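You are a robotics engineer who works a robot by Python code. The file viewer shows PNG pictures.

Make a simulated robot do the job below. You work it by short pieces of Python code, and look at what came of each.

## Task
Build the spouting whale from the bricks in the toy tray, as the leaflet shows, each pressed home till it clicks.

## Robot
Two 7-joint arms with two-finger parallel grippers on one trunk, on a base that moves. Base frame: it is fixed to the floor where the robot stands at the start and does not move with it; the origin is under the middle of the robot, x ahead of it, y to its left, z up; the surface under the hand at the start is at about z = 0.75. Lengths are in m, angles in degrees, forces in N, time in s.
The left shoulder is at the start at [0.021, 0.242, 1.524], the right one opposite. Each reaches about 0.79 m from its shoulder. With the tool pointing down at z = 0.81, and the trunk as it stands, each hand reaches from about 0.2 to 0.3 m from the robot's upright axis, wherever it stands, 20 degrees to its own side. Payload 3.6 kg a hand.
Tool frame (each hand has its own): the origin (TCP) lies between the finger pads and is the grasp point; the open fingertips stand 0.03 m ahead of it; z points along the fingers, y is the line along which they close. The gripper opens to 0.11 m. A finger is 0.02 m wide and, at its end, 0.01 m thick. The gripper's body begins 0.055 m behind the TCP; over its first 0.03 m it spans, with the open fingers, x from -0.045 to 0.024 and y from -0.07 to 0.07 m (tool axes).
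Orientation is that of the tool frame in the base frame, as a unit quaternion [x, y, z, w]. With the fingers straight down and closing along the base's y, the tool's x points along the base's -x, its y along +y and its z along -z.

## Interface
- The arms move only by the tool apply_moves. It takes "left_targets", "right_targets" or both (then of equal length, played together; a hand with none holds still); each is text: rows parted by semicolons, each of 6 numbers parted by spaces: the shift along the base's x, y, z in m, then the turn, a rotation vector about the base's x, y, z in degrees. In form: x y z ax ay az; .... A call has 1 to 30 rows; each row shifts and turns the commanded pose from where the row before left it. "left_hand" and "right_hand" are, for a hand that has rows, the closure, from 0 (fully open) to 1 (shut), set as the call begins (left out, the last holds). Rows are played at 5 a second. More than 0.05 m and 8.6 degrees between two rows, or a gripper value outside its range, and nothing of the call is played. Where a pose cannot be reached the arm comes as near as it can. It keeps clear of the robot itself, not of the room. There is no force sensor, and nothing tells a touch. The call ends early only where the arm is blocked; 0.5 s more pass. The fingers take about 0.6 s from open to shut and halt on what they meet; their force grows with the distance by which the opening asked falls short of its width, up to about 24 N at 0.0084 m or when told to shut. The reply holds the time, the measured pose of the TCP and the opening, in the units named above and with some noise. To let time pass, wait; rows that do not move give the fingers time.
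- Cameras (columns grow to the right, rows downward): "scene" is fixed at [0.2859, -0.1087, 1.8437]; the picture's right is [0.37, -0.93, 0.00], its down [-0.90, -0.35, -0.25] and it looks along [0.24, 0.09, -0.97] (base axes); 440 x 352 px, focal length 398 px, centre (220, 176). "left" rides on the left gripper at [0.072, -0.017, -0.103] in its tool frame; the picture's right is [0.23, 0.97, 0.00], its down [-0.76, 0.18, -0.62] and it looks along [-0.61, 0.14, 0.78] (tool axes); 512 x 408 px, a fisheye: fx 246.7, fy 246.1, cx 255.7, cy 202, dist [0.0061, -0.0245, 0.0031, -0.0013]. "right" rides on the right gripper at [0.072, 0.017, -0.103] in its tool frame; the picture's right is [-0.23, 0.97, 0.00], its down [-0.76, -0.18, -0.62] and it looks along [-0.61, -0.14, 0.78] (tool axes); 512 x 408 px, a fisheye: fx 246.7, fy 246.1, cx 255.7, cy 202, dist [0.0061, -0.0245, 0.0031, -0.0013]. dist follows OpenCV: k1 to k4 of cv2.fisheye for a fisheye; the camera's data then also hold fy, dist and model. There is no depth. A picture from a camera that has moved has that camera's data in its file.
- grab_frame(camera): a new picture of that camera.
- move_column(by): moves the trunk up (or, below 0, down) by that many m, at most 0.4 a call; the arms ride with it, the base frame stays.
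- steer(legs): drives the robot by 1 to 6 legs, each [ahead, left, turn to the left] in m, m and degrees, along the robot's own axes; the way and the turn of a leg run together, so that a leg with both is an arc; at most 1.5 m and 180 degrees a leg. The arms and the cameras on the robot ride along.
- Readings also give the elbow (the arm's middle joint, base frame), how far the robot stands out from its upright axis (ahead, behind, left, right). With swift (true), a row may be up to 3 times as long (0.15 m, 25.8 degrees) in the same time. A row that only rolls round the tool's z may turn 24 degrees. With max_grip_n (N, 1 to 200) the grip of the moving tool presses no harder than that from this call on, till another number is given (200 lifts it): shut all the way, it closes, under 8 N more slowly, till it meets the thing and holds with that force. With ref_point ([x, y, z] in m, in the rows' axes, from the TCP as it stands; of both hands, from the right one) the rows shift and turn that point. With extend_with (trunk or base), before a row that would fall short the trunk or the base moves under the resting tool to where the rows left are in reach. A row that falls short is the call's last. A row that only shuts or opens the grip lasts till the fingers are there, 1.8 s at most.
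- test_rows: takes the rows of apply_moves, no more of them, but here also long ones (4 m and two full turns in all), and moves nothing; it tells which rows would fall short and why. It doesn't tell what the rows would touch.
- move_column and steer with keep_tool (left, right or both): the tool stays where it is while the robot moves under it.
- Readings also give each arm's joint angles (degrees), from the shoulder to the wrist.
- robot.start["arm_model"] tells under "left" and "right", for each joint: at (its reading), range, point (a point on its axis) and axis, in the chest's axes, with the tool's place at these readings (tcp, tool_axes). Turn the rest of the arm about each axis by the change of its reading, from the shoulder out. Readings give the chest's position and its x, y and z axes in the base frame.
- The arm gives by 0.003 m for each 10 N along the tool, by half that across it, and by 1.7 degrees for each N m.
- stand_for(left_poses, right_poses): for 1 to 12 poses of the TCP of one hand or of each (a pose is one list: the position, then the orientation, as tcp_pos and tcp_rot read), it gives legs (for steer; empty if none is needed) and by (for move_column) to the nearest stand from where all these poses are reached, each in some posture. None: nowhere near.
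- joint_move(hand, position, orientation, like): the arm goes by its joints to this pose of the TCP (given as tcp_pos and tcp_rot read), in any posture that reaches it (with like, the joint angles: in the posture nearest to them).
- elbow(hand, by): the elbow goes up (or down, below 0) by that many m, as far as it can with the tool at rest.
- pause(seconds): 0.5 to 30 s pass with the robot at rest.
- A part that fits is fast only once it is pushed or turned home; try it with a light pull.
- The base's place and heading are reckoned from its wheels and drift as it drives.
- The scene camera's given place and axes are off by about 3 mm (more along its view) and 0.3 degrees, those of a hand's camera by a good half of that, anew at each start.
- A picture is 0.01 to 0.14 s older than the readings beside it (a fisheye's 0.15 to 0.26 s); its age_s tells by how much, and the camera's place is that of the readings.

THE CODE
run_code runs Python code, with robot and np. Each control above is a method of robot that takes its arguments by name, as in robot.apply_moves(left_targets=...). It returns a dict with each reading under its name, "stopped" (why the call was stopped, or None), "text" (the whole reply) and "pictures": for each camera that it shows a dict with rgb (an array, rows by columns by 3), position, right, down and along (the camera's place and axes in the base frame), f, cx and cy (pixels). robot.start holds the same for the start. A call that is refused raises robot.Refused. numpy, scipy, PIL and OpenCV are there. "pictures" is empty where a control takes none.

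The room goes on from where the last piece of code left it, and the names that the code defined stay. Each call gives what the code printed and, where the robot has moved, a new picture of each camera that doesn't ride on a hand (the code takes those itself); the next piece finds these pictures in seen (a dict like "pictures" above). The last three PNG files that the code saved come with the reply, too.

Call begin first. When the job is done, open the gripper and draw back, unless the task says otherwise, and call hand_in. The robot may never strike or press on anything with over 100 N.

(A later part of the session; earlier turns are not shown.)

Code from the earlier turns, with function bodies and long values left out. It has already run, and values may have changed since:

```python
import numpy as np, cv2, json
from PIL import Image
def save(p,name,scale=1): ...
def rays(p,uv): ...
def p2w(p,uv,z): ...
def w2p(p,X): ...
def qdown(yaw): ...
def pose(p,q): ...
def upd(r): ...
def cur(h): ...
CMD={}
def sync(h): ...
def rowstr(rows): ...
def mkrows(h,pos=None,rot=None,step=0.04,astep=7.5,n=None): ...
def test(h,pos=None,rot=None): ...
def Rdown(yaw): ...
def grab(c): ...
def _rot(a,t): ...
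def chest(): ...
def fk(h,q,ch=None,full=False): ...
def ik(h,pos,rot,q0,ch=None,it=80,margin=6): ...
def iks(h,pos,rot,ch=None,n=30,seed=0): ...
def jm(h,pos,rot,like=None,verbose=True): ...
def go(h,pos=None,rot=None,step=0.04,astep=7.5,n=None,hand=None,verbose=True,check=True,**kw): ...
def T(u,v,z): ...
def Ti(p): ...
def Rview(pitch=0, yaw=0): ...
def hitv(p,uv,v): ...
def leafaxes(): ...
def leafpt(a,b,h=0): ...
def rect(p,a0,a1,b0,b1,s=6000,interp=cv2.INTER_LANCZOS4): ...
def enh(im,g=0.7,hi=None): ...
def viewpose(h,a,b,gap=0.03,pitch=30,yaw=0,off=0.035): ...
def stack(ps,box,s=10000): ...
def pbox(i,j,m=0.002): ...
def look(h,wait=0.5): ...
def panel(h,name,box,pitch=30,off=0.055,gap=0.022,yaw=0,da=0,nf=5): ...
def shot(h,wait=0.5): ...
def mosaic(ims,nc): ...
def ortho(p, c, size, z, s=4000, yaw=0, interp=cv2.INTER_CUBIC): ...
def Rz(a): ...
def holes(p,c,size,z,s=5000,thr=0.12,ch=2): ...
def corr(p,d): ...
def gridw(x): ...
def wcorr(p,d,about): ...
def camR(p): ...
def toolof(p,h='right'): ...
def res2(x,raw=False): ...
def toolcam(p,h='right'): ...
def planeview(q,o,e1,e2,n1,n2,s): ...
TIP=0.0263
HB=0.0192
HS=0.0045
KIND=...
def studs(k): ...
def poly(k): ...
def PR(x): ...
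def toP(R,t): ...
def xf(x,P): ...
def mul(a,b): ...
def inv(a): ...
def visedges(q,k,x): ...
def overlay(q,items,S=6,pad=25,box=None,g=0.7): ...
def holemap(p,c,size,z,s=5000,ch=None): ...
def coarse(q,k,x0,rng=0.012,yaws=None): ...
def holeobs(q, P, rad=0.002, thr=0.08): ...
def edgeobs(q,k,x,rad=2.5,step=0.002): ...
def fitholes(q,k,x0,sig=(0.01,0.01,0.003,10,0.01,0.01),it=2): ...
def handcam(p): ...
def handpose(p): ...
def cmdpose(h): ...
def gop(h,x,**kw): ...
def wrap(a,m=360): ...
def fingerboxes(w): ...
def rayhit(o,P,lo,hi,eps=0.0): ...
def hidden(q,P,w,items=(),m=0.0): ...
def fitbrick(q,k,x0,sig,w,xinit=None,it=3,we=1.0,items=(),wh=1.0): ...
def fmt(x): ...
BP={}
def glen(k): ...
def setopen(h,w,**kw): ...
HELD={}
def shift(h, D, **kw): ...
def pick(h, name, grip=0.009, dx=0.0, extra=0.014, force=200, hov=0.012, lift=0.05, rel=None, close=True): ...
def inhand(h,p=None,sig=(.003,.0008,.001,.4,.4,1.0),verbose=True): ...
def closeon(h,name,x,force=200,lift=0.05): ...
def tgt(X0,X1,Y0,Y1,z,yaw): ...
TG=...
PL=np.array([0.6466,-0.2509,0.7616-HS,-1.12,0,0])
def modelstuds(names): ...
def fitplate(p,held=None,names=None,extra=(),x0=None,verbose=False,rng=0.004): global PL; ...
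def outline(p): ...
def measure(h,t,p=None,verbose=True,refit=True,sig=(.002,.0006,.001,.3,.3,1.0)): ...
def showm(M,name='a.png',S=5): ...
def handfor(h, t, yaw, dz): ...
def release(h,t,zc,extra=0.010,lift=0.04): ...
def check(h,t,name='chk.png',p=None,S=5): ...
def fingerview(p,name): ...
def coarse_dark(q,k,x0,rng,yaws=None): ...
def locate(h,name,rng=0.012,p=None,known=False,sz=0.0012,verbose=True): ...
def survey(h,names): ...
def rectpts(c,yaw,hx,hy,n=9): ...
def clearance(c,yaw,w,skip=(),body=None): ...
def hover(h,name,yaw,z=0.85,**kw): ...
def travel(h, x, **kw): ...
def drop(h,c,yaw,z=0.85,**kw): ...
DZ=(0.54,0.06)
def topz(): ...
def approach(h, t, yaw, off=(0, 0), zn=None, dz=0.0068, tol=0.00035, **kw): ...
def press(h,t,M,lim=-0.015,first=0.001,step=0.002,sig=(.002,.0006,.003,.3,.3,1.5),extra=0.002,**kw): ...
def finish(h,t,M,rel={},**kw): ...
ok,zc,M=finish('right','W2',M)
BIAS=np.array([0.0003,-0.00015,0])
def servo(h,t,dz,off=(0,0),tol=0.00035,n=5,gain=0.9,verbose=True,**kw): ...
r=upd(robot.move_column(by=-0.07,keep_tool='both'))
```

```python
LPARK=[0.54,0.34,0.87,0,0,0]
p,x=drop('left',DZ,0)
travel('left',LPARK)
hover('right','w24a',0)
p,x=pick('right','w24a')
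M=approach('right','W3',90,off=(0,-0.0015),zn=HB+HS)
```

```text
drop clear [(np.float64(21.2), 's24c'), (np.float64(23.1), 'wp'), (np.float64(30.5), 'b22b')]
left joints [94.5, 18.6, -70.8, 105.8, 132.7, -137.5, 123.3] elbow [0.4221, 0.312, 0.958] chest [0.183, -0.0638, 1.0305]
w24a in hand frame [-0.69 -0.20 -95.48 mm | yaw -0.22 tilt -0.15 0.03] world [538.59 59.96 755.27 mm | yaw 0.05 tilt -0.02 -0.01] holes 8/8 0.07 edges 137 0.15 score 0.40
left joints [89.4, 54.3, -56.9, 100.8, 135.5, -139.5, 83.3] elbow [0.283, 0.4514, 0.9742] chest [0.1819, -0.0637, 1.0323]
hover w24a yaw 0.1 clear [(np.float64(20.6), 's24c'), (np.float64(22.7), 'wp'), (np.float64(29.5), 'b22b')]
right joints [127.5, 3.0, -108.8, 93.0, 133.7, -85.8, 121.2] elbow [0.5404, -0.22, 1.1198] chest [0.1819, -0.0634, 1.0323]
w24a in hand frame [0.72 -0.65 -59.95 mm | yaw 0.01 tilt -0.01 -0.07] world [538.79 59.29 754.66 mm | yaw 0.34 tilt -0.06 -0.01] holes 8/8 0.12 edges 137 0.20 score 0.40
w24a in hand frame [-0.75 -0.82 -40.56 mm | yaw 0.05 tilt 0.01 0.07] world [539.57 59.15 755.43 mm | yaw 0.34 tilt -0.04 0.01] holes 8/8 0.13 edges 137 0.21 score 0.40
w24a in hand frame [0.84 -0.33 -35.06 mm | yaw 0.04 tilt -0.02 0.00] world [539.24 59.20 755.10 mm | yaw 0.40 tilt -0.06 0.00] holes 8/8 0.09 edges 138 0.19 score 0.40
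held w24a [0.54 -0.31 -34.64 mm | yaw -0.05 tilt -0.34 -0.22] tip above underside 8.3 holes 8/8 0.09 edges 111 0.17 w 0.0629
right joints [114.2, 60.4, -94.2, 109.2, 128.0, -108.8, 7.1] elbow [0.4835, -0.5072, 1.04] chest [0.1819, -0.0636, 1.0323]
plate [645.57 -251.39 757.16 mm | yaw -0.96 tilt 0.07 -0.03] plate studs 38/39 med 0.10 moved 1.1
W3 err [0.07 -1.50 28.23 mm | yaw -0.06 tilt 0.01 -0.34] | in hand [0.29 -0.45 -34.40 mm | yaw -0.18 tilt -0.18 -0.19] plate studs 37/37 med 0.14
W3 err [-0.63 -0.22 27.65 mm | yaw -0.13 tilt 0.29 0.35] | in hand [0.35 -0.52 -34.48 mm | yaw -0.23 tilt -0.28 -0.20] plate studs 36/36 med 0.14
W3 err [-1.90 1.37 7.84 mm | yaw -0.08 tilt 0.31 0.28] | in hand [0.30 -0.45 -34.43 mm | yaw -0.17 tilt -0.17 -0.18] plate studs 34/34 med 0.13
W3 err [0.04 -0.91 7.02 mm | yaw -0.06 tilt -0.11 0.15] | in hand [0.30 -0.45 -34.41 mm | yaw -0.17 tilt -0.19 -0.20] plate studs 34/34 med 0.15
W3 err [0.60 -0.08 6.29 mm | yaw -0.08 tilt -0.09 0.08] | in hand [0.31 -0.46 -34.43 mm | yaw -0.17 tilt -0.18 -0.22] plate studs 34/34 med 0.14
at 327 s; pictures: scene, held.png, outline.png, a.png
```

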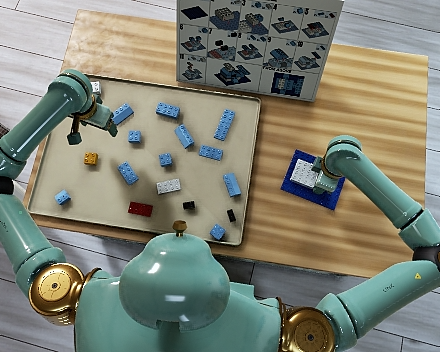

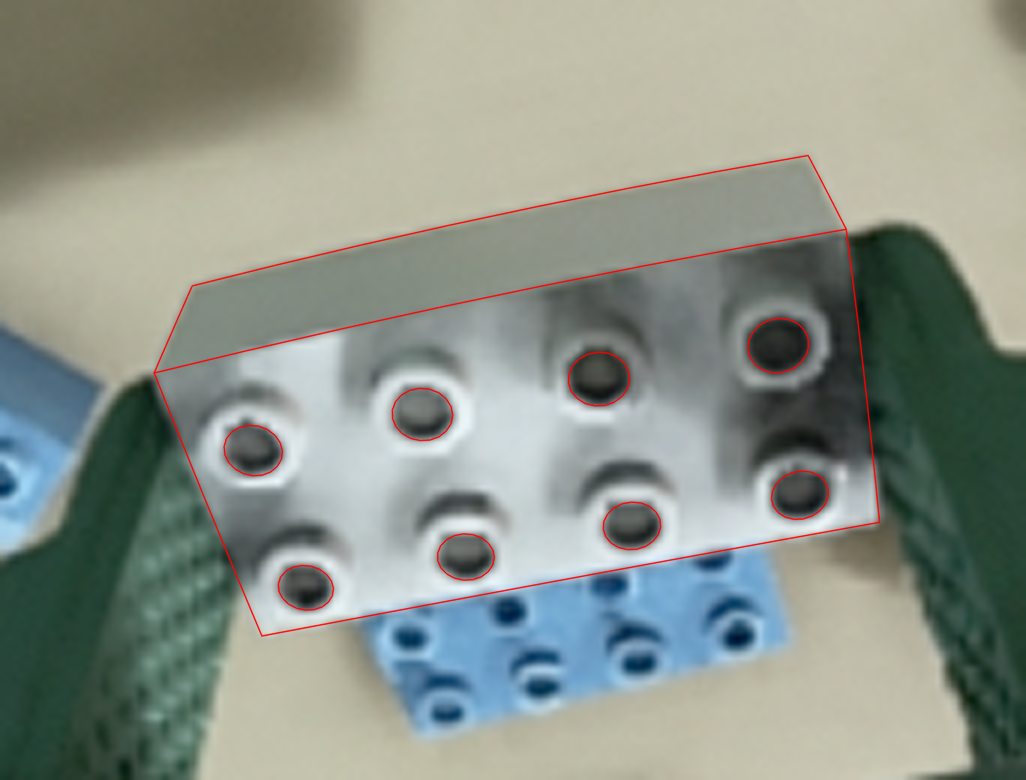

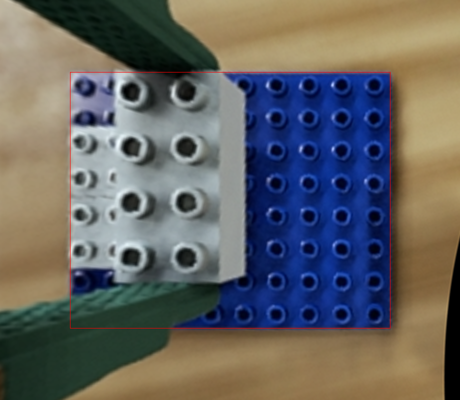

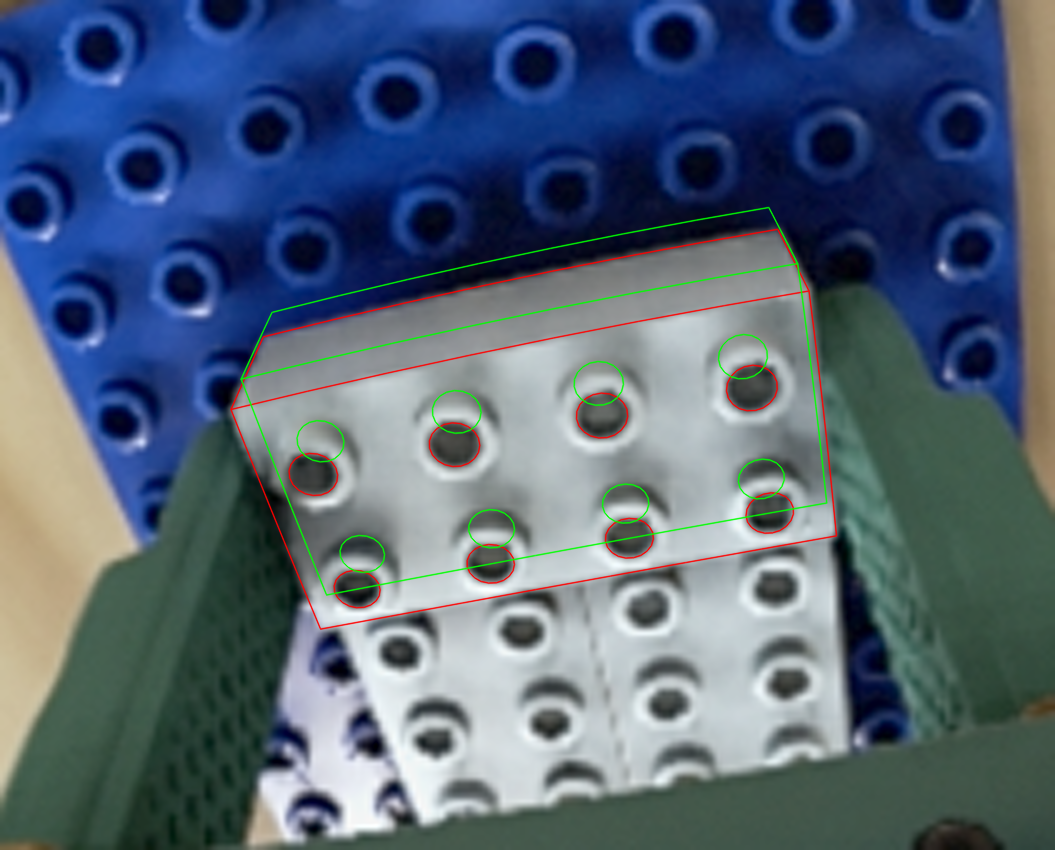

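```python
ok,zc,M=finish('right','W3',M)
assert ok
go('right',np.r_[CMD['right'][0][:2],0.85])
for y in (-14,76,166): print(y,clearance(BP['b22c'],y,0.046,['b22c']))
for y in (36,126): print(y,clearance(BP['b22b'],y,0.046,['b22b']))
print(test('right',[0.405,-0.052,0.85],Rdown(76)),test('right',[0.542,0.161,0.85],Rdown(36)))
```

```text
cmd 1.0 W3 err [0.29 -0.03 3.13 mm | yaw -0.18 tilt -0.17 0.12] | in hand [0.29 -0.46 -34.45 mm | yaw -0.16 tilt -0.17 -0.13] plate studs 30/30 med 0.13
cmd -1.0 W3 err [0.30 -0.03 2.95 mm | yaw -0.17 tilt -0.28 0.13] | in hand [0.30 -0.46 -34.45 mm | yaw -0.17 tilt -0.17 -0.13] plate studs 30/30 med 0.15
cmd -3.0 W3 err [0.32 -0.02 2.80 mm | yaw -0.01 tilt -0.35 -0.38] | in hand [0.31 -0.46 -34.44 mm | yaw -0.17 tilt -0.18 -0.18] plate studs 30/30 med 0.15
cmd -5.0 W3 err [0.31 -0.03 2.71 mm | yaw -0.03 tilt -0.38 -0.38] | in hand [0.30 -0.46 -34.43 mm | yaw -0.16 tilt -0.18 -0.17] plate studs 30/30 med 0.14
cmd -7.0 W3 err [0.24 -0.08 -0.32 mm | yaw -0.18 tilt -0.28 0.05] | in hand [0.25 -0.48 -34.54 mm | yaw -0.17 tilt -0.20 0.10] plate studs 30/30 med 0.12
check W3 [-0.02 0.08 -0.13 mm | yaw 0.08 tilt 0.10 0.34] holes 8/8 0.10 edges 138 0.25 plate studs 45/45 med 0.10
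right at [ 0.646  -0.2672  0.8476] err mm [ 1.5  1.1 -2.4] deg [ 0.22 -0.24  0.08] w 0.0734 t 336.8
-14 [(np.float64(-5.6), 'rim'), (np.float64(33.5), 'rim'), (np.float64(35.4), 'kb')]
76 [(np.float64(-15.5), 'rim'), (np.float64(11.7), 'kb'), (np.float64(43.1), 'rim')]
166 [(np.float64(-5.6), 'rim'), (np.float64(33.5), 'rim'), (np.float64(35.4), 'kb')]
36 [(np.float64(28.7), 's24b'), (np.float64(49.3), 'wp'), (np.float64(59.2), 'p24b')]
126 [(np.float64(27.2), 'wp'), (np.float64(44.3), 's24b'), (np.float64(64.8), 'b22a')]
every row is in reach every row is in reach
at 337 s; pictures: scene, a.png, chk.png
```

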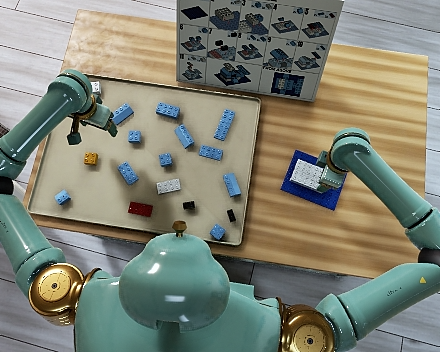

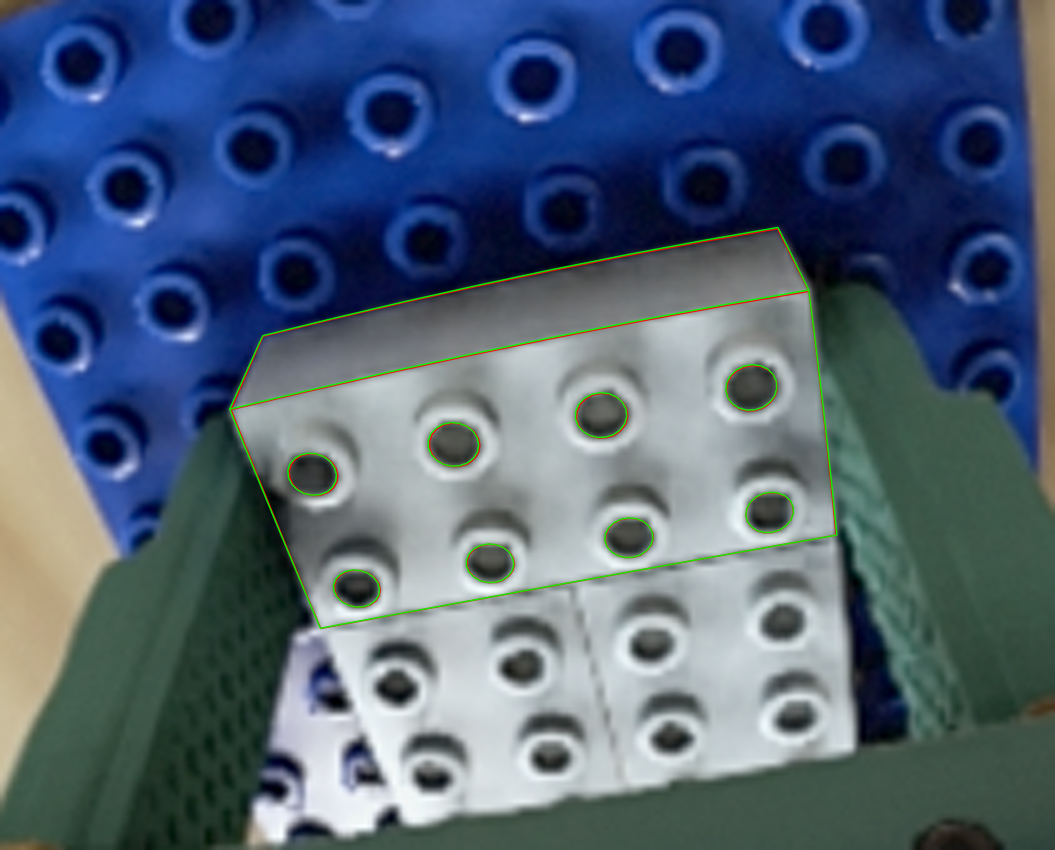

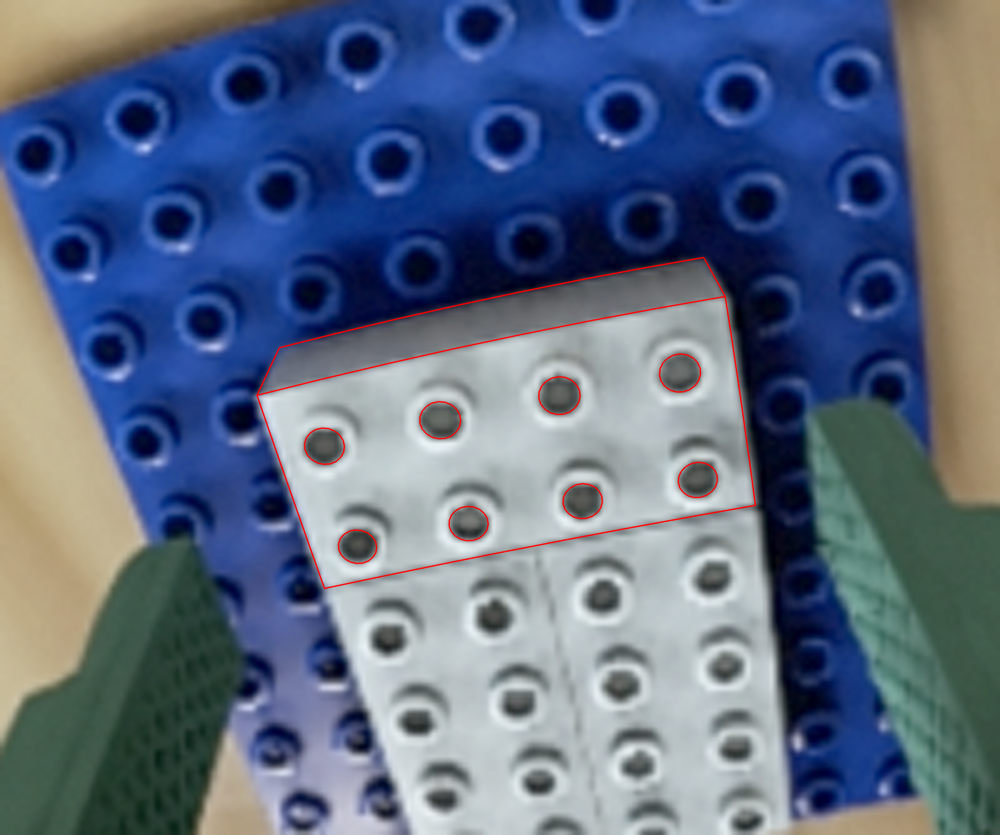

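```python
LPARK=[0.52,0.40,0.87,0,0,0]; travel('left',LPARK)
hover('right','b22b',36)
p,x=pick('right','b22b')
M=approach('right','T1',90,off=(0,-0.0015),zn=HB+HS)
```

```text
left joints [86.2, 61.0, -52.9, 98.1, 134.2, -138.5, 72.8] elbow [0.2488, 0.468, 0.9753] chest [0.1827, -0.0633, 1.032]
hover b22b yaw 35.9 clear [(np.float64(28.7), 's24b'), (np.float64(49.4), 'wp'), (np.float64(59.2), 'p24b')]
right joints [119.7, -15.8, -102.3, 63.1, 136.4, -97.8, 83.1] elbow [0.5127, -0.1245, 1.0746] chest [0.1827, -0.0629, 1.032]
b22b in hand frame [-1.26 -0.80 -62.50 mm | yaw -0.65 tilt 0.05 0.08] world [541.25 162.59 754.76 mm | yaw 35.25 tilt -0.01 -0.02] holes 4/4 0.15 edges 89 0.17 score 0.40
b22b in hand frame [-0.33 1.57 -38.32 mm | yaw -0.21 tilt 0.15 0.19] world [541.44 162.62 754.56 mm | yaw 35.28 tilt -0.00 0.01] holes 4/4 0.09 edges 84 0.23 score 0.40
b22b in hand frame [0.02 0.40 -35.80 mm | yaw -0.34 tilt 0.13 0.12] world [541.75 162.19 754.78 mm | yaw 34.68 tilt -0.01 0.01] holes 4/4 0.12 edges 86 0.18 score 0.40
held b22b [0.25 -0.42 -36.16 mm | yaw 0.18 tilt -0.01 0.03] tip above underside 9.9 holes 4/4 0.13 edges 60 0.16 w 0.0305
right joints [114.5, 65.8, -94.2, 110.3, 128.3, -109.6, 3.4] elbow [0.4638, -0.531, 1.0416] chest [0.1817, -0.0639, 1.0312]
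plate [645.16 -251.19 756.53 mm | yaw -0.75 tilt 0.15 -0.08] plate studs 29/30 med 0.11 moved 1.2
T1 err [0.28 -1.32 30.16 mm | yaw -0.16 tilt 0.15 -0.62] | in hand [-0.12 -0.46 -35.47 mm | yaw -0.05 tilt 0.02 -0.24] plate studs 22/22 med 0.08
T1 err [-1.64 -0.05 27.67 mm | yaw -0.09 tilt 0.15 -0.07] | in hand [-0.05 -0.45 -35.63 mm | yaw -0.02 tilt 0.07 -0.21] plate studs 23/23 med 0.10
T1 err [-1.66 -0.60 6.44 mm | yaw -0.12 tilt 0.09 -0.12] | in hand [-0.02 -0.44 -35.62 mm | yaw -0.02 tilt 0.10 -0.30] plate studs 20/20 med 0.11
T1 err [-0.28 0.00 6.24 mm | yaw -0.08 tilt -0.01 0.38] | in hand [-0.00 -0.44 -35.65 mm | yaw -0.00 tilt 0.08 -0.29] plate studs 20/20 med 0.12
T1 err [0.73 -0.48 7.07 mm | yaw 0.13 tilt -0.19 0.06] | in hand [0.00 -0.45 -35.73 mm | yaw 0.00 tilt 0.10 -0.22] plate studs 21/21 med 0.11
T1 err [0.53 0.08 6.56 mm | yaw 0.22 tilt -0.16 -0.02] | in hand [-0.03 -0.44 -35.61 mm | yaw 0.02 tilt 0.12 -0.27] plate studs 20/20 med 0.09
at 362 s; pictures: scene, held.png, outline.png, a.png
```

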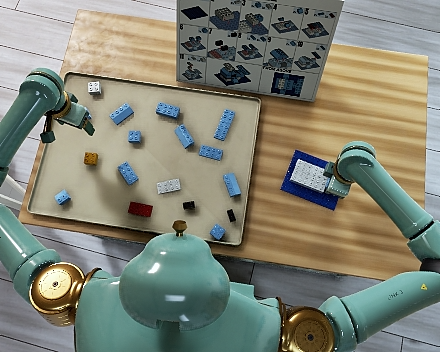

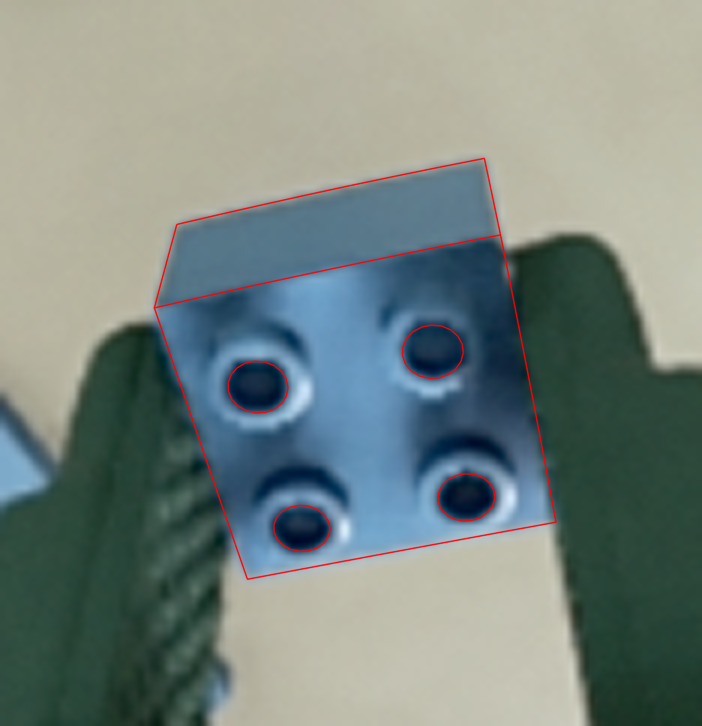

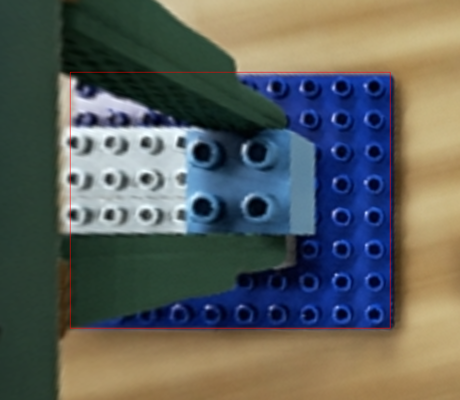

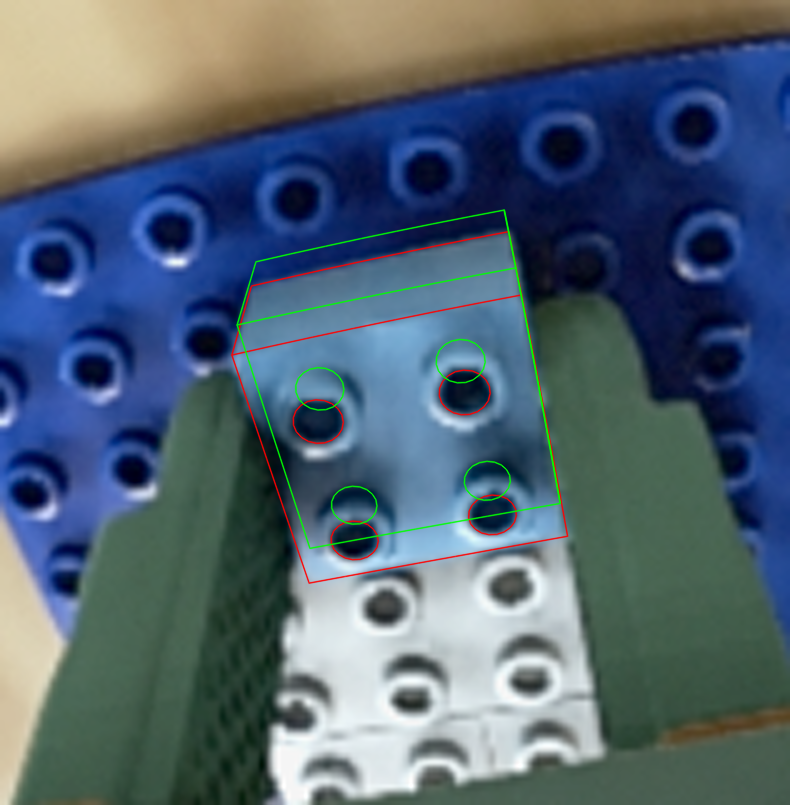

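```python
ok,zc,M=finish('right','T1',M)
assert ok
RPARK=[0.62,-0.28,0.88,0,0,0]
go('right',np.r_[CMD['right'][0][:2],0.86]); travel('right',RPARK)
hover('left','s22a',-42)
p,x=pick('left','s22a',grip=0.008)
```

```text
cmd 1.0 T1 err [0.59 -0.03 2.74 mm | yaw 0.20 tilt -0.36 -0.13] | in hand [0.05 -0.45 -35.63 mm | yaw 0.04 tilt 0.08 -0.41] plate studs 20/20 med 0.10
cmd -1.0 T1 err [0.62 -0.05 2.29 mm | yaw 0.17 tilt -0.43 -0.10] | in hand [0.07 -0.46 -35.71 mm | yaw 0.01 tilt 0.07 -0.36] plate studs 20/20 med 0.11
cmd -3.0 T1 err [0.66 -0.07 1.86 mm | yaw 0.14 tilt -0.55 -0.18] | in hand [0.08 -0.46 -35.73 mm | yaw 0.02 tilt 0.06 -0.38] plate studs 19/19 med 0.10
cmd -5.0 T1 err [0.66 -0.07 -0.36 mm | yaw 0.15 tilt -0.47 -0.58] | in hand [0.11 -0.44 -35.48 mm | yaw 0.01 tilt 0.04 -0.75] plate studs 18/18 med 0.12
check T1 [0.25 0.04 0.08 mm | yaw 0.03 tilt 0.05 -0.32] holes 4/4 0.10 edges 117 0.20 plate studs 25/25 med 0.10
right at [ 0.6435 -0.2987  0.8579] err mm [ 1.   1.5 -2.1] deg [ 0.08 -0.14  0.24] w 0.0416 t 370.8
right joints [130.5, 63.5, -107.6, 115.4, 133.2, -106.7, 96.7] elbow [0.4626, -0.525, 1.0758] chest [0.1829, -0.0642, 1.0297]
hover s22a yaw -41.9 clear [(np.float64(37.8), 'w22'), (np.float64(49.2), 'rim'), (np.float64(57.2), 's24a')]
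left joints [84.7, 49.1, -45.5, 76.6, 124.2, -143.0, 19.1] elbow [0.3022, 0.4389, 0.9539] chest [0.1826, -0.0643, 1.0302]
s22a in hand frame [0.87 -0.58 -63.95 mm | yaw 179.89 tilt -0.05 0.23] world [579.25 440.34 754.10 mm | yaw 137.89 tilt -0.01 0.01] holes 2/2 0.22 edges 102 0.23 score 0.40
s22a in hand frame [2.32 2.11 -39.29 mm | yaw 170.83 tilt -0.05 0.31] world [582.53 441.61 753.03 mm | yaw 128.93 tilt 0.00 -0.01] holes 1/2 1.09 edges 62 0.53 score 0.40
s22a in hand frame [-0.26 -0.77 -33.86 mm | yaw 179.36 tilt 0.05 0.29] world [582.25 441.82 753.92 mm | yaw 128.67 tilt -0.01 0.01] holes 0/2 -1.00 edges 53 0.67 score 0.40
held s22a [-0.75 0.44 -32.52 mm | yaw -179.56 tilt -0.47 0.19] tip above underside 6.2 holes 2/2 0.31 edges 47 0.14 w 0.0311
at 384 s; pictures: scene, a.png, chk.png, held.png
```

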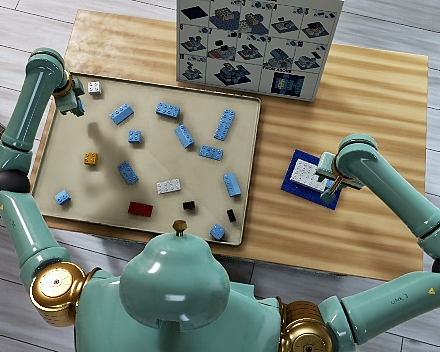

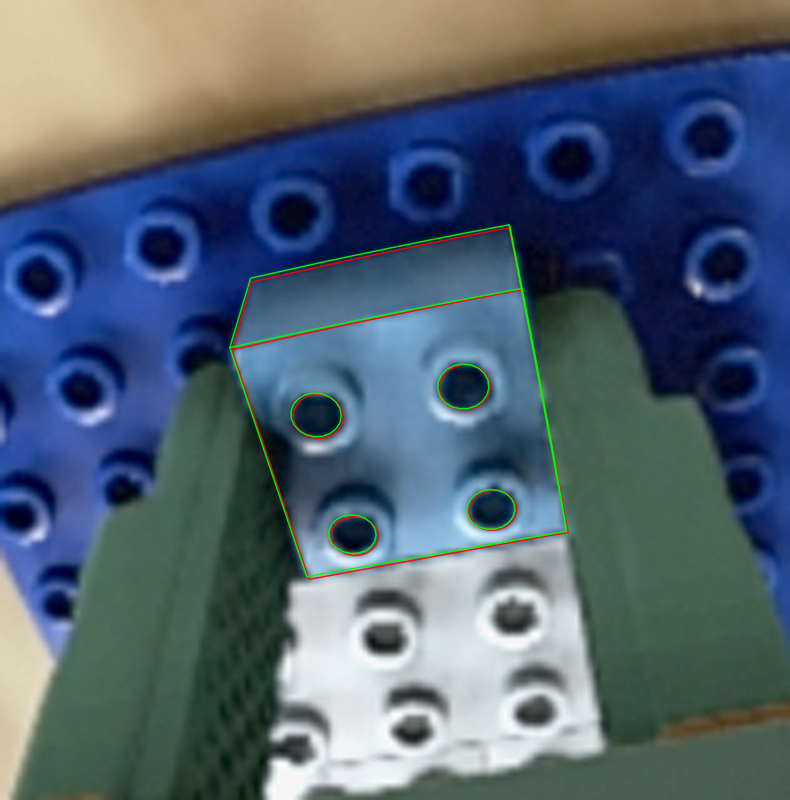

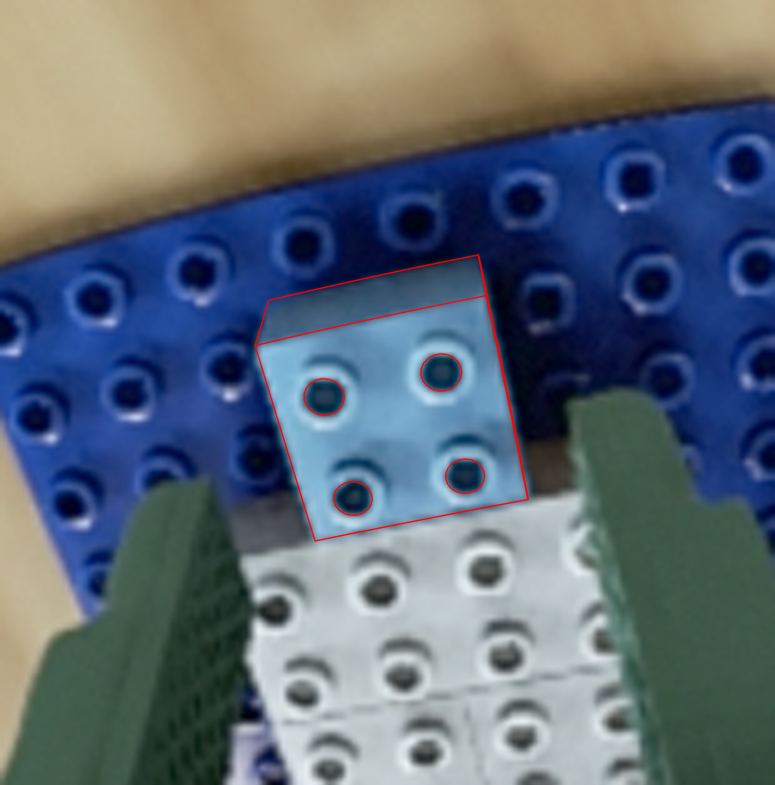

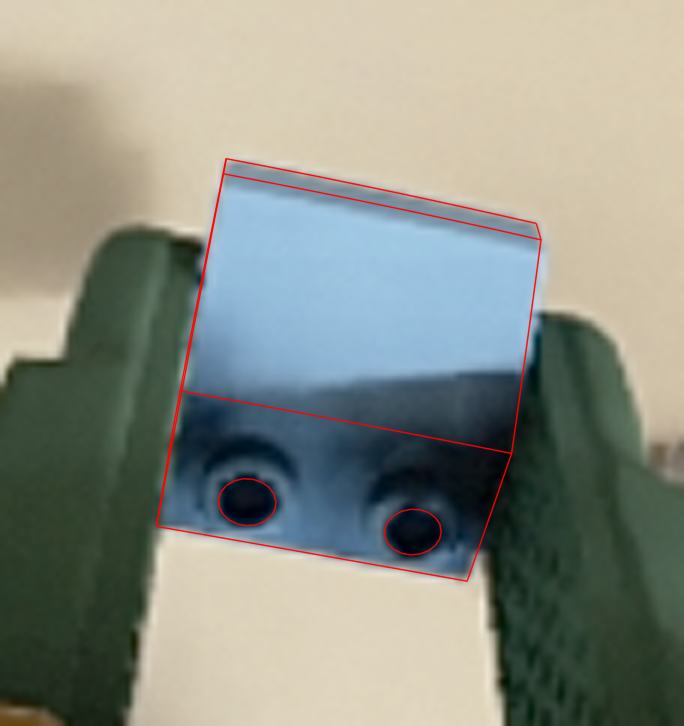

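```python
LIP=0.0064
def coarse(q,k,x0,rng=0.012,yaws=None):
    s=2500; S=studs(k); z=x0[2]+S[0,2]; L=2*(rng+np.abs(S[:,:2]).max()*1.42+0.012)
    c0=xf(np.r_[x0[:3],0,x0[4:]],[0,0,S[0,2]])
    d=holemap(q,c0,(L,L),z,s); d=np.sqrt(np.clip(d,0,2)); best=(-9,)
    n=int(rng*s); gy,gx=np.mgrid[-n:n+1,-n:n+1]
    for yaw in (np.arange(0,360 if KIND[k][3] else 180,2.) if yaws is None else yaws):
        W=S@Rz(yaw).T; sc=0
        for w in W:
            r=int(round((L/2-w[0])*s)); c=int(round((L/2-w[1])*s)); sc=sc+d[r-n:r+n+1,c-n:c+n+1]
        i=np.unravel_index(sc.argmax(),sc.shape)
        if sc[i]>best[0]: best=(sc[i],x0[0]-gy[i]/s,x0[1]-gx[i]/s,yaw)
    return np.array([best[1],best[2],x0[2],best[3],0,0]),best[0]/len(S)
p,x=inhand('left',sig=(.003,.0008,.002,.4,.4,2.0)); HELD['left']=('s22a',x); Image.fromarray(overlay(handcam(p),[('s22',x)],6)).save('b.png')
p,x=drop('left',DZ,0)
travel('left',LPARK)
hover('right','s22a',0)
p,x=pick('right','s22a',grip=0.008)
```

```text
held s22a [-0.76 0.43 -32.50 mm | yaw -179.51 tilt -0.58 0.35] tip above underside 6.2 holes 2/2 0.28 edges 64 0.13 w 0.0311
drop clear [(np.float64(28.0), 'wp'), (np.float64(34.8), 'p24a'), (np.float64(36.8), 's24c')]
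left joints [102.4, 20.5, -79.9, 105.6, 128.9, -123.1, 114.6] elbow [0.4206, 0.3215, 0.9987] chest [0.1828, -0.064, 1.0307]
s22a in hand frame [-1.38 -0.18 -96.38 mm | yaw -179.31 tilt -0.07 0.19] world [539.63 60.79 753.89 mm | yaw -179.08 tilt -0.01 -0.01] holes 2/2 0.13 edges 83 0.15 score 0.89
left joints [92.3, 62.9, -61.9, 98.2, 132.3, -131.1, 68.2] elbow [0.2447, 0.4712, 0.9926] chest [0.1815, -0.0641, 1.0322]
hover s22a yaw 0.9 clear [(np.float64(26.4), 'wp'), (np.float64(36.7), 's24c'), (np.float64(41.4), 'p24a')]
right joints [123.6, 3.8, -104.3, 92.0, 131.9, -91.5, 123.6] elbow [0.5475, -0.2229, 1.0972] chest [0.1816, -0.064, 1.0322]
s22a in hand frame [-1.56 -2.64 -61.70 mm | yaw 179.95 tilt -0.02 0.12] world [539.77 59.89 754.62 mm | yaw -179.20 tilt -0.02 0.00] holes 2/2 0.27 edges 107 0.18 score 0.86
s22a in hand frame [-1.27 0.11 -39.40 mm | yaw -179.88 tilt 0.03 0.08] world [539.36 60.77 754.89 mm | yaw -179.04 tilt -0.02 0.01] holes 2/2 0.21 edges 95 0.17 score 0.91
s22a in hand frame [0.51 0.57 -34.28 mm | yaw -179.97 tilt 0.04 0.14] world [540.07 60.32 754.32 mm | yaw -179.15 tilt -0.02 0.00] holes 2/2 0.24 edges 91 0.19 score 0.93
held s22a [0.16 -0.43 -33.97 mm | yaw -179.83 tilt -0.09 0.34] tip above underside 7.7 holes 2/2 0.15 edges 62 0.16 w 0.0309
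at 405 s; pictures: scene, b.png, held.png
```

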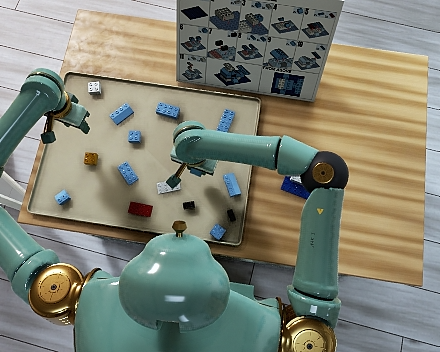

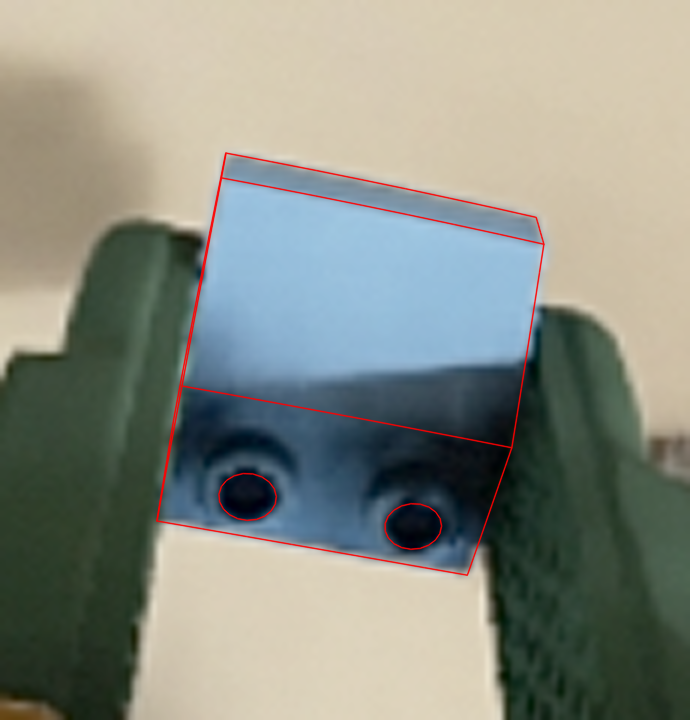

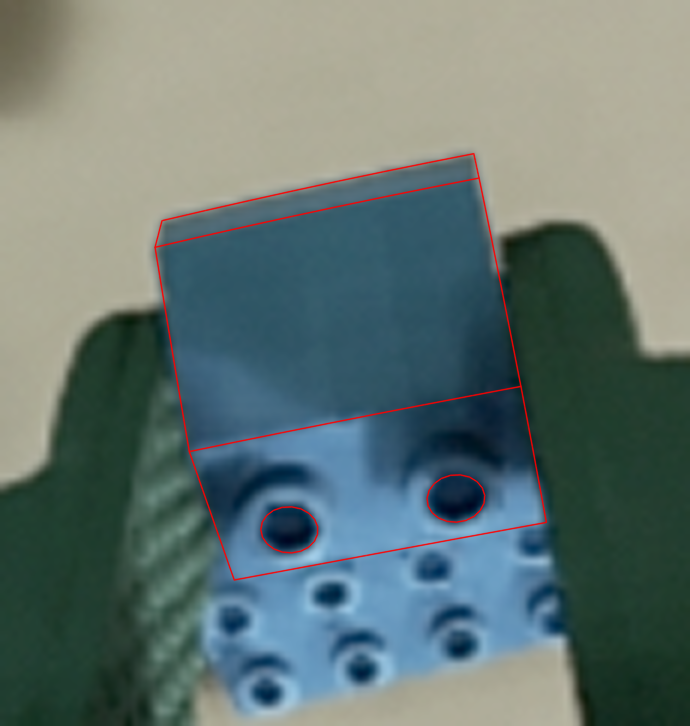

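```python
M=approach('right','F2',0,off=(-0.0015,0),zn=HB+HS)
```

```text
right joints [127.4, 57.9, -109.6, 120.0, 126.6, -98.4, 103.3] elbow [0.4853, -0.4955, 1.0768] chest [0.1823, -0.0631, 1.0307]
plate [647.02 -251.20 757.52 mm | yaw -0.45 tilt -0.09 -0.03] plate studs 27/27 med 0.14 moved 0.4
F2 err [-0.37 1.36 29.08 mm | yaw -0.16 tilt -0.07 -0.26] | in hand [-0.37 -0.31 -33.25 mm | yaw -179.87 tilt -0.15 0.54] plate studs 21/21 med 0.15
F2 err [-1.29 -0.10 27.57 mm | yaw -0.18 tilt -0.18 -0.33] | in hand [-0.37 -0.29 -33.14 mm | yaw -179.86 tilt -0.14 0.37] plate studs 21/21 med 0.13
F2 err [-1.35 0.33 7.38 mm | yaw -0.13 tilt -0.15 -0.40] | in hand [-0.22 -0.35 -33.31 mm | yaw -179.87 tilt -0.15 0.30] plate studs 18/18 med 0.12
F2 err [0.60 -0.06 6.72 mm | yaw -0.19 tilt 0.11 0.70] | in hand [-0.20 -0.37 -33.56 mm | yaw -179.89 tilt -0.13 0.71] plate studs 17/18 med 0.15
F2 err [0.12 -0.39 7.03 mm | yaw 0.32 tilt -0.17 -0.01] | in hand [-0.19 -0.35 -33.51 mm | yaw -179.91 tilt -0.12 0.58] plate studs 17/18 med 0.13
F2 err [0.26 0.76 6.70 mm | yaw 0.38 tilt -0.10 -0.22] | in hand [-0.19 -0.35 -33.41 mm | yaw -179.88 tilt -0.14 0.38] plate studs 18/18 med 0.12
F2 err [0.27 -0.24 6.01 mm | yaw -0.20 tilt 0.25 -0.15] | in hand [-0.19 -0.34 -33.42 mm | yaw -179.89 tilt -0.15 0.32] plate studs 17/18 med 0.15
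at 416 s; pictures: scene, outline.png, a.png
```

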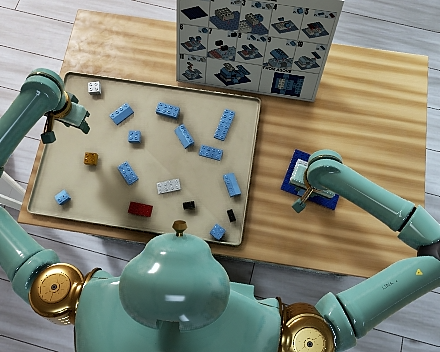

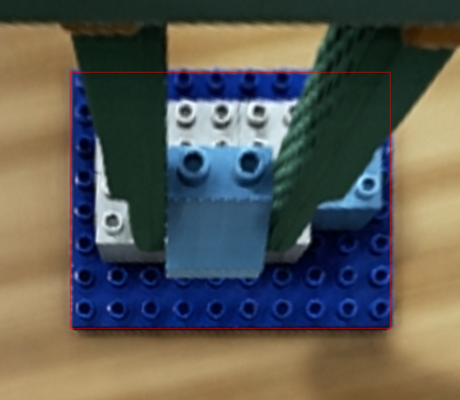

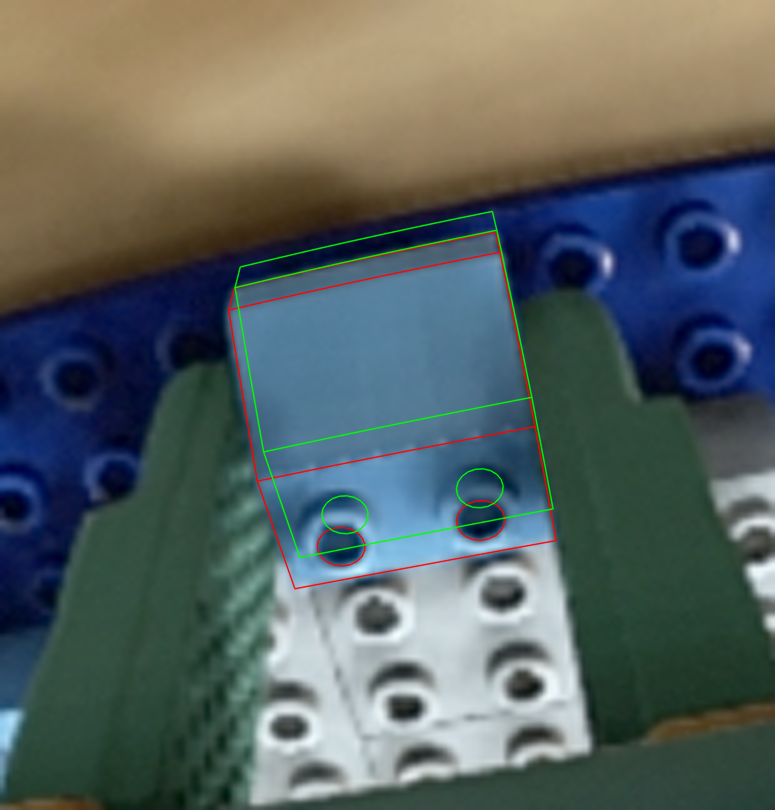

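```python
ok,zc,M=finish('right','F2',M)
assert ok
go('right',np.r_[CMD['right'][0][:2],0.86]); travel('right',RPARK)
print(test('left',[0.3355,0.388,0.84],Rdown(60.5)))
hover('left','s22b',60,z=0.84)
p,x=pick('left','s22b',grip=0.008)
```

```text
cmd 1.0 F2 err [0.68 -0.20 2.19 mm | yaw -0.12 tilt 0.24 -0.18] | in hand [-0.14 -0.35 -33.47 mm | yaw -179.89 tilt -0.14 0.27] plate studs 16/16 med 0.17
cmd -1.0 F2 err [0.67 -0.20 2.00 mm | yaw -0.11 tilt 0.27 -0.27] | in hand [-0.17 -0.35 -33.47 mm | yaw -179.89 tilt -0.15 0.37] plate studs 16/16 med 0.17
cmd -3.0 F2 err [0.68 -0.16 0.76 mm | yaw -0.13 tilt 0.30 0.04] | in hand [-0.16 -0.36 -33.59 mm | yaw -179.92 tilt -0.11 0.68] plate studs 15/16 med 0.13
plate [647.21 -254.72 756.85 mm | yaw 0.13 tilt 0.16 0.20] plate studs 25/26 med 0.11 moved 3.3
check F2 [-0.16 0.06 1.39 mm | yaw -0.22 tilt 0.20 1.58] holes 2/2 0.12 edges 122 0.17 plate studs 25/26 med 0.11
right at [ 0.5993 -0.235   0.861 ] err mm [1.3 2.1 1. ] deg [-0.08 -0.29  0.13] w 0.0418 t 424.2
right joints [130.6, 63.7, -107.7, 115.1, 132.9, -105.9, 96.0] elbow [0.4647, -0.5252, 1.0774] chest [0.1822, -0.064, 1.0316]
every row is in reach
hover s22b yaw 60.5 clear [(np.float64(20.2), 'rim'), (np.float64(46.7), 'rim'), (np.float64(77.1), 'y22')]
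left joints [85.3, 99.7, -67.1, 135.2, 125.8, -105.4, 117.6] elbow [0.0603, 0.4756, 1.0474] chest [0.1822, -0.064, 1.0316]
s22b in hand frame [-0.30 0.32 -63.92 mm | yaw -0.62 tilt 0.09 -0.02] world [335.75 388.31 754.55 mm | yaw 60.19 tilt 0.06 0.01] holes 2/2 0.10 edges 125 0.25 score 0.85
s22b in hand frame [-0.36 -0.20 -37.48 mm | yaw -0.05 tilt 0.04 0.02] world [334.91 387.41 755.33 mm | yaw 60.26 tilt 0.07 -0.06] holes 2/2 0.12 edges 109 0.20 score 0.91
s22b in hand frame [0.16 0.47 -34.47 mm | yaw -0.10 tilt 0.09 0.06] world [335.97 388.51 754.81 mm | yaw 60.16 tilt 0.08 -0.04] holes 2/2 0.26 edges 127 0.24 score 0.89
held s22b [0.95 0.49 -35.03 mm | yaw 0.01 tilt 0.08 -0.60] tip above underside 8.7 holes 2/2 0.08 edges 80 0.15 w 0.0305
at 437 s; pictures: scene, a.png, chk.png, held.png
```

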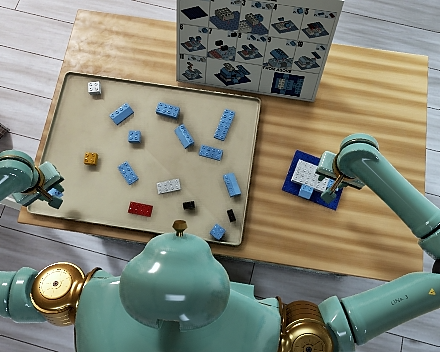

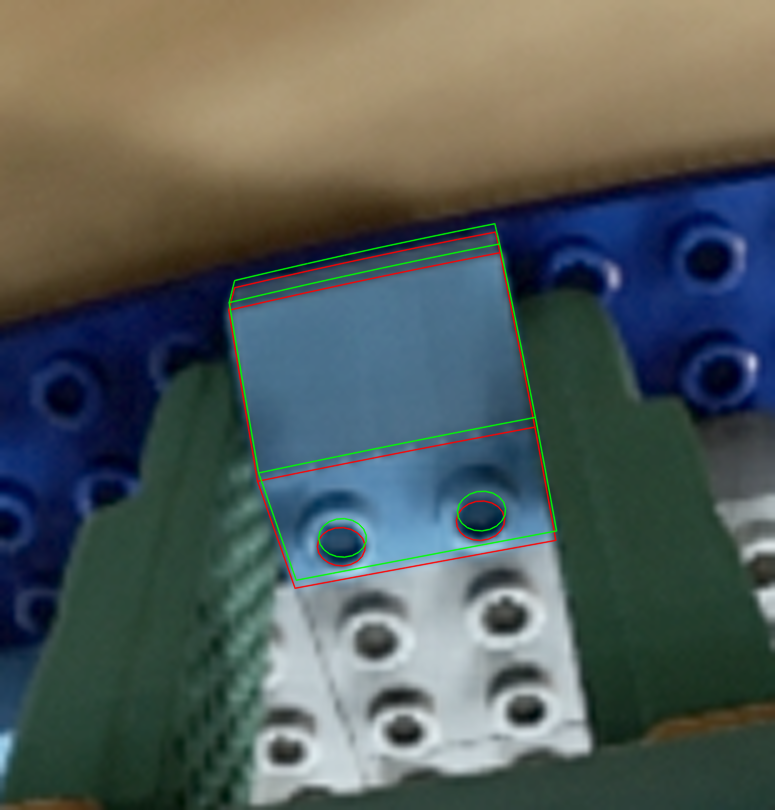

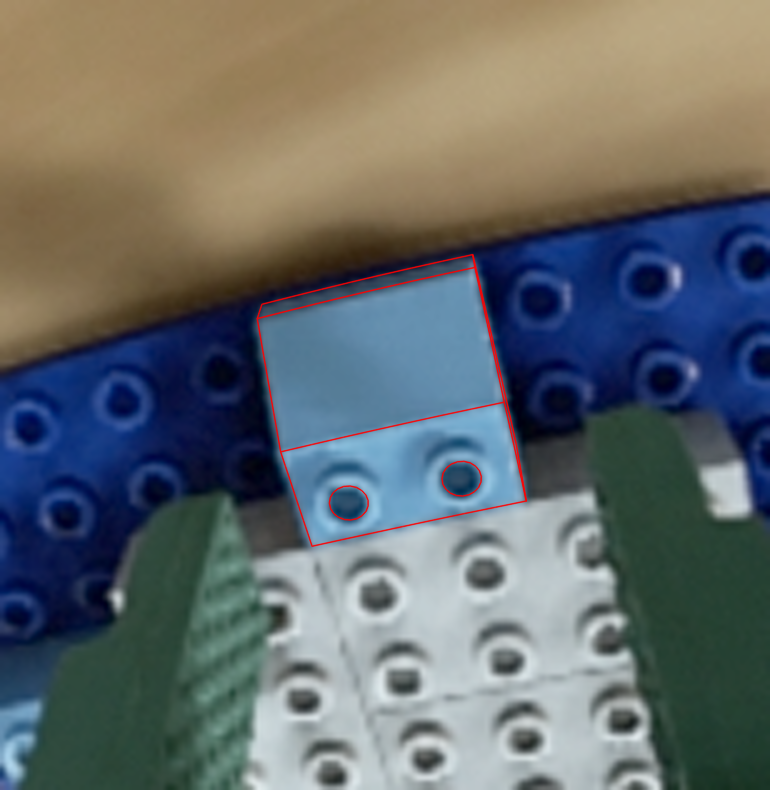

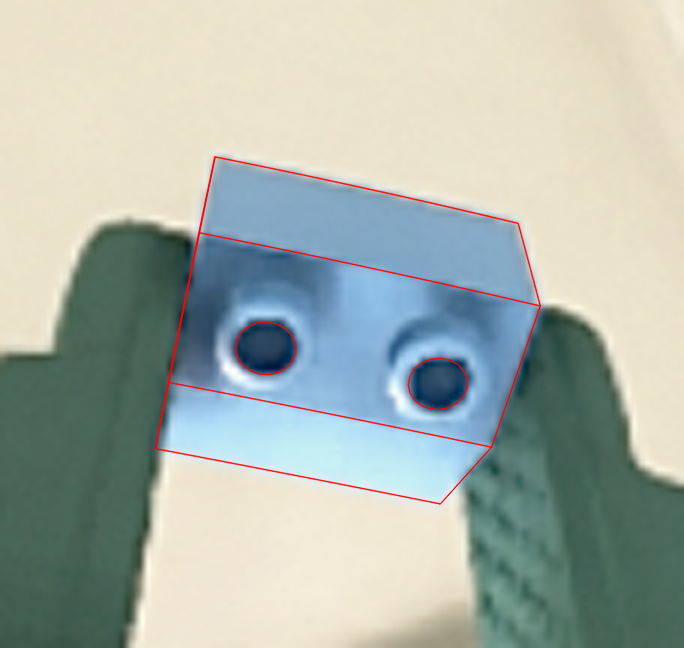

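```python
p,x=drop('left',DZ,0)
travel('left',LPARK)
def viewat(t,yaw,back=0.0,dz=0.035,h='right'):
    g=mul(PL,TG[t][1]); c=g[:2]-(Rz(yaw)@[back,0,0])[:2]
    z=PL[2]+max(topz(),TG[t][1][2]+KIND[TG[t][0]][2]+HS)+TIP+dz-0.02
    go(h,np.r_[CMD[h][0][:2],max(z,CMD[h][0][2])],verbose=False)
    travel(h,np.r_[c,CMD[h][0][2],yaw+PL[3],0,0]); go(h,np.r_[c,z],verbose=False)
setopen('right',0.11)
viewat('F2',90,back=0.03); e=check('right','F2','a.png',S=7)
viewat('F2',0,back=0.04); e=check('right','F2','b.png',S=7)
```

```text
drop clear [(np.float64(28.0), 'wp'), (np.float64(34.8), 'p24a'), (np.float64(36.8), 's24c')]
left joints [97.9, 19.2, -74.2, 105.5, 131.4, -131.8, 119.6] elbow [0.4234, 0.3149, 0.9767] chest [0.1823, -0.0639, 1.0296]
s22b in hand frame [-0.11 -0.48 -96.21 mm | yaw 0.14 tilt -0.28 0.16] world [540.48 60.60 754.91 mm | yaw 0.24 tilt -0.02 -0.04] holes 2/2 0.13 edges 128 0.16 score 0.90
left joints [84.6, 60.6, -50.3, 98.9, 135.4, -141.0, 74.7] elbow [0.2524, 0.4672, 0.9693] chest [0.1832, -0.0639, 1.0306]
right joints [122.2, 64.6, -95.6, 120.0, 135.4, -113.3, 15.1] elbow [0.4663, -0.5238, 1.0564] chest [0.1838, -0.063, 1.0257]
check F2 [0.07 -0.08 1.24 mm | yaw -0.14 tilt -0.77 0.06] holes 2/2 0.14 edges 100 0.21 plate studs 46/48 med 0.14
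right joints [123.7, 61.2, -108.7, 129.0, 121.7, -97.5, 109.1] elbow [0.4821, -0.5108, 1.0548] chest [0.1834, -0.0633, 1.0261]
check F2 [-0.05 -0.02 0.83 mm | yaw -0.34 tilt -0.39 -0.06] holes 2/2 0.20 edges 119 0.18 plate studs 22/23 med 0.14
at 456 s; pictures: scene, a.png, b.png
```

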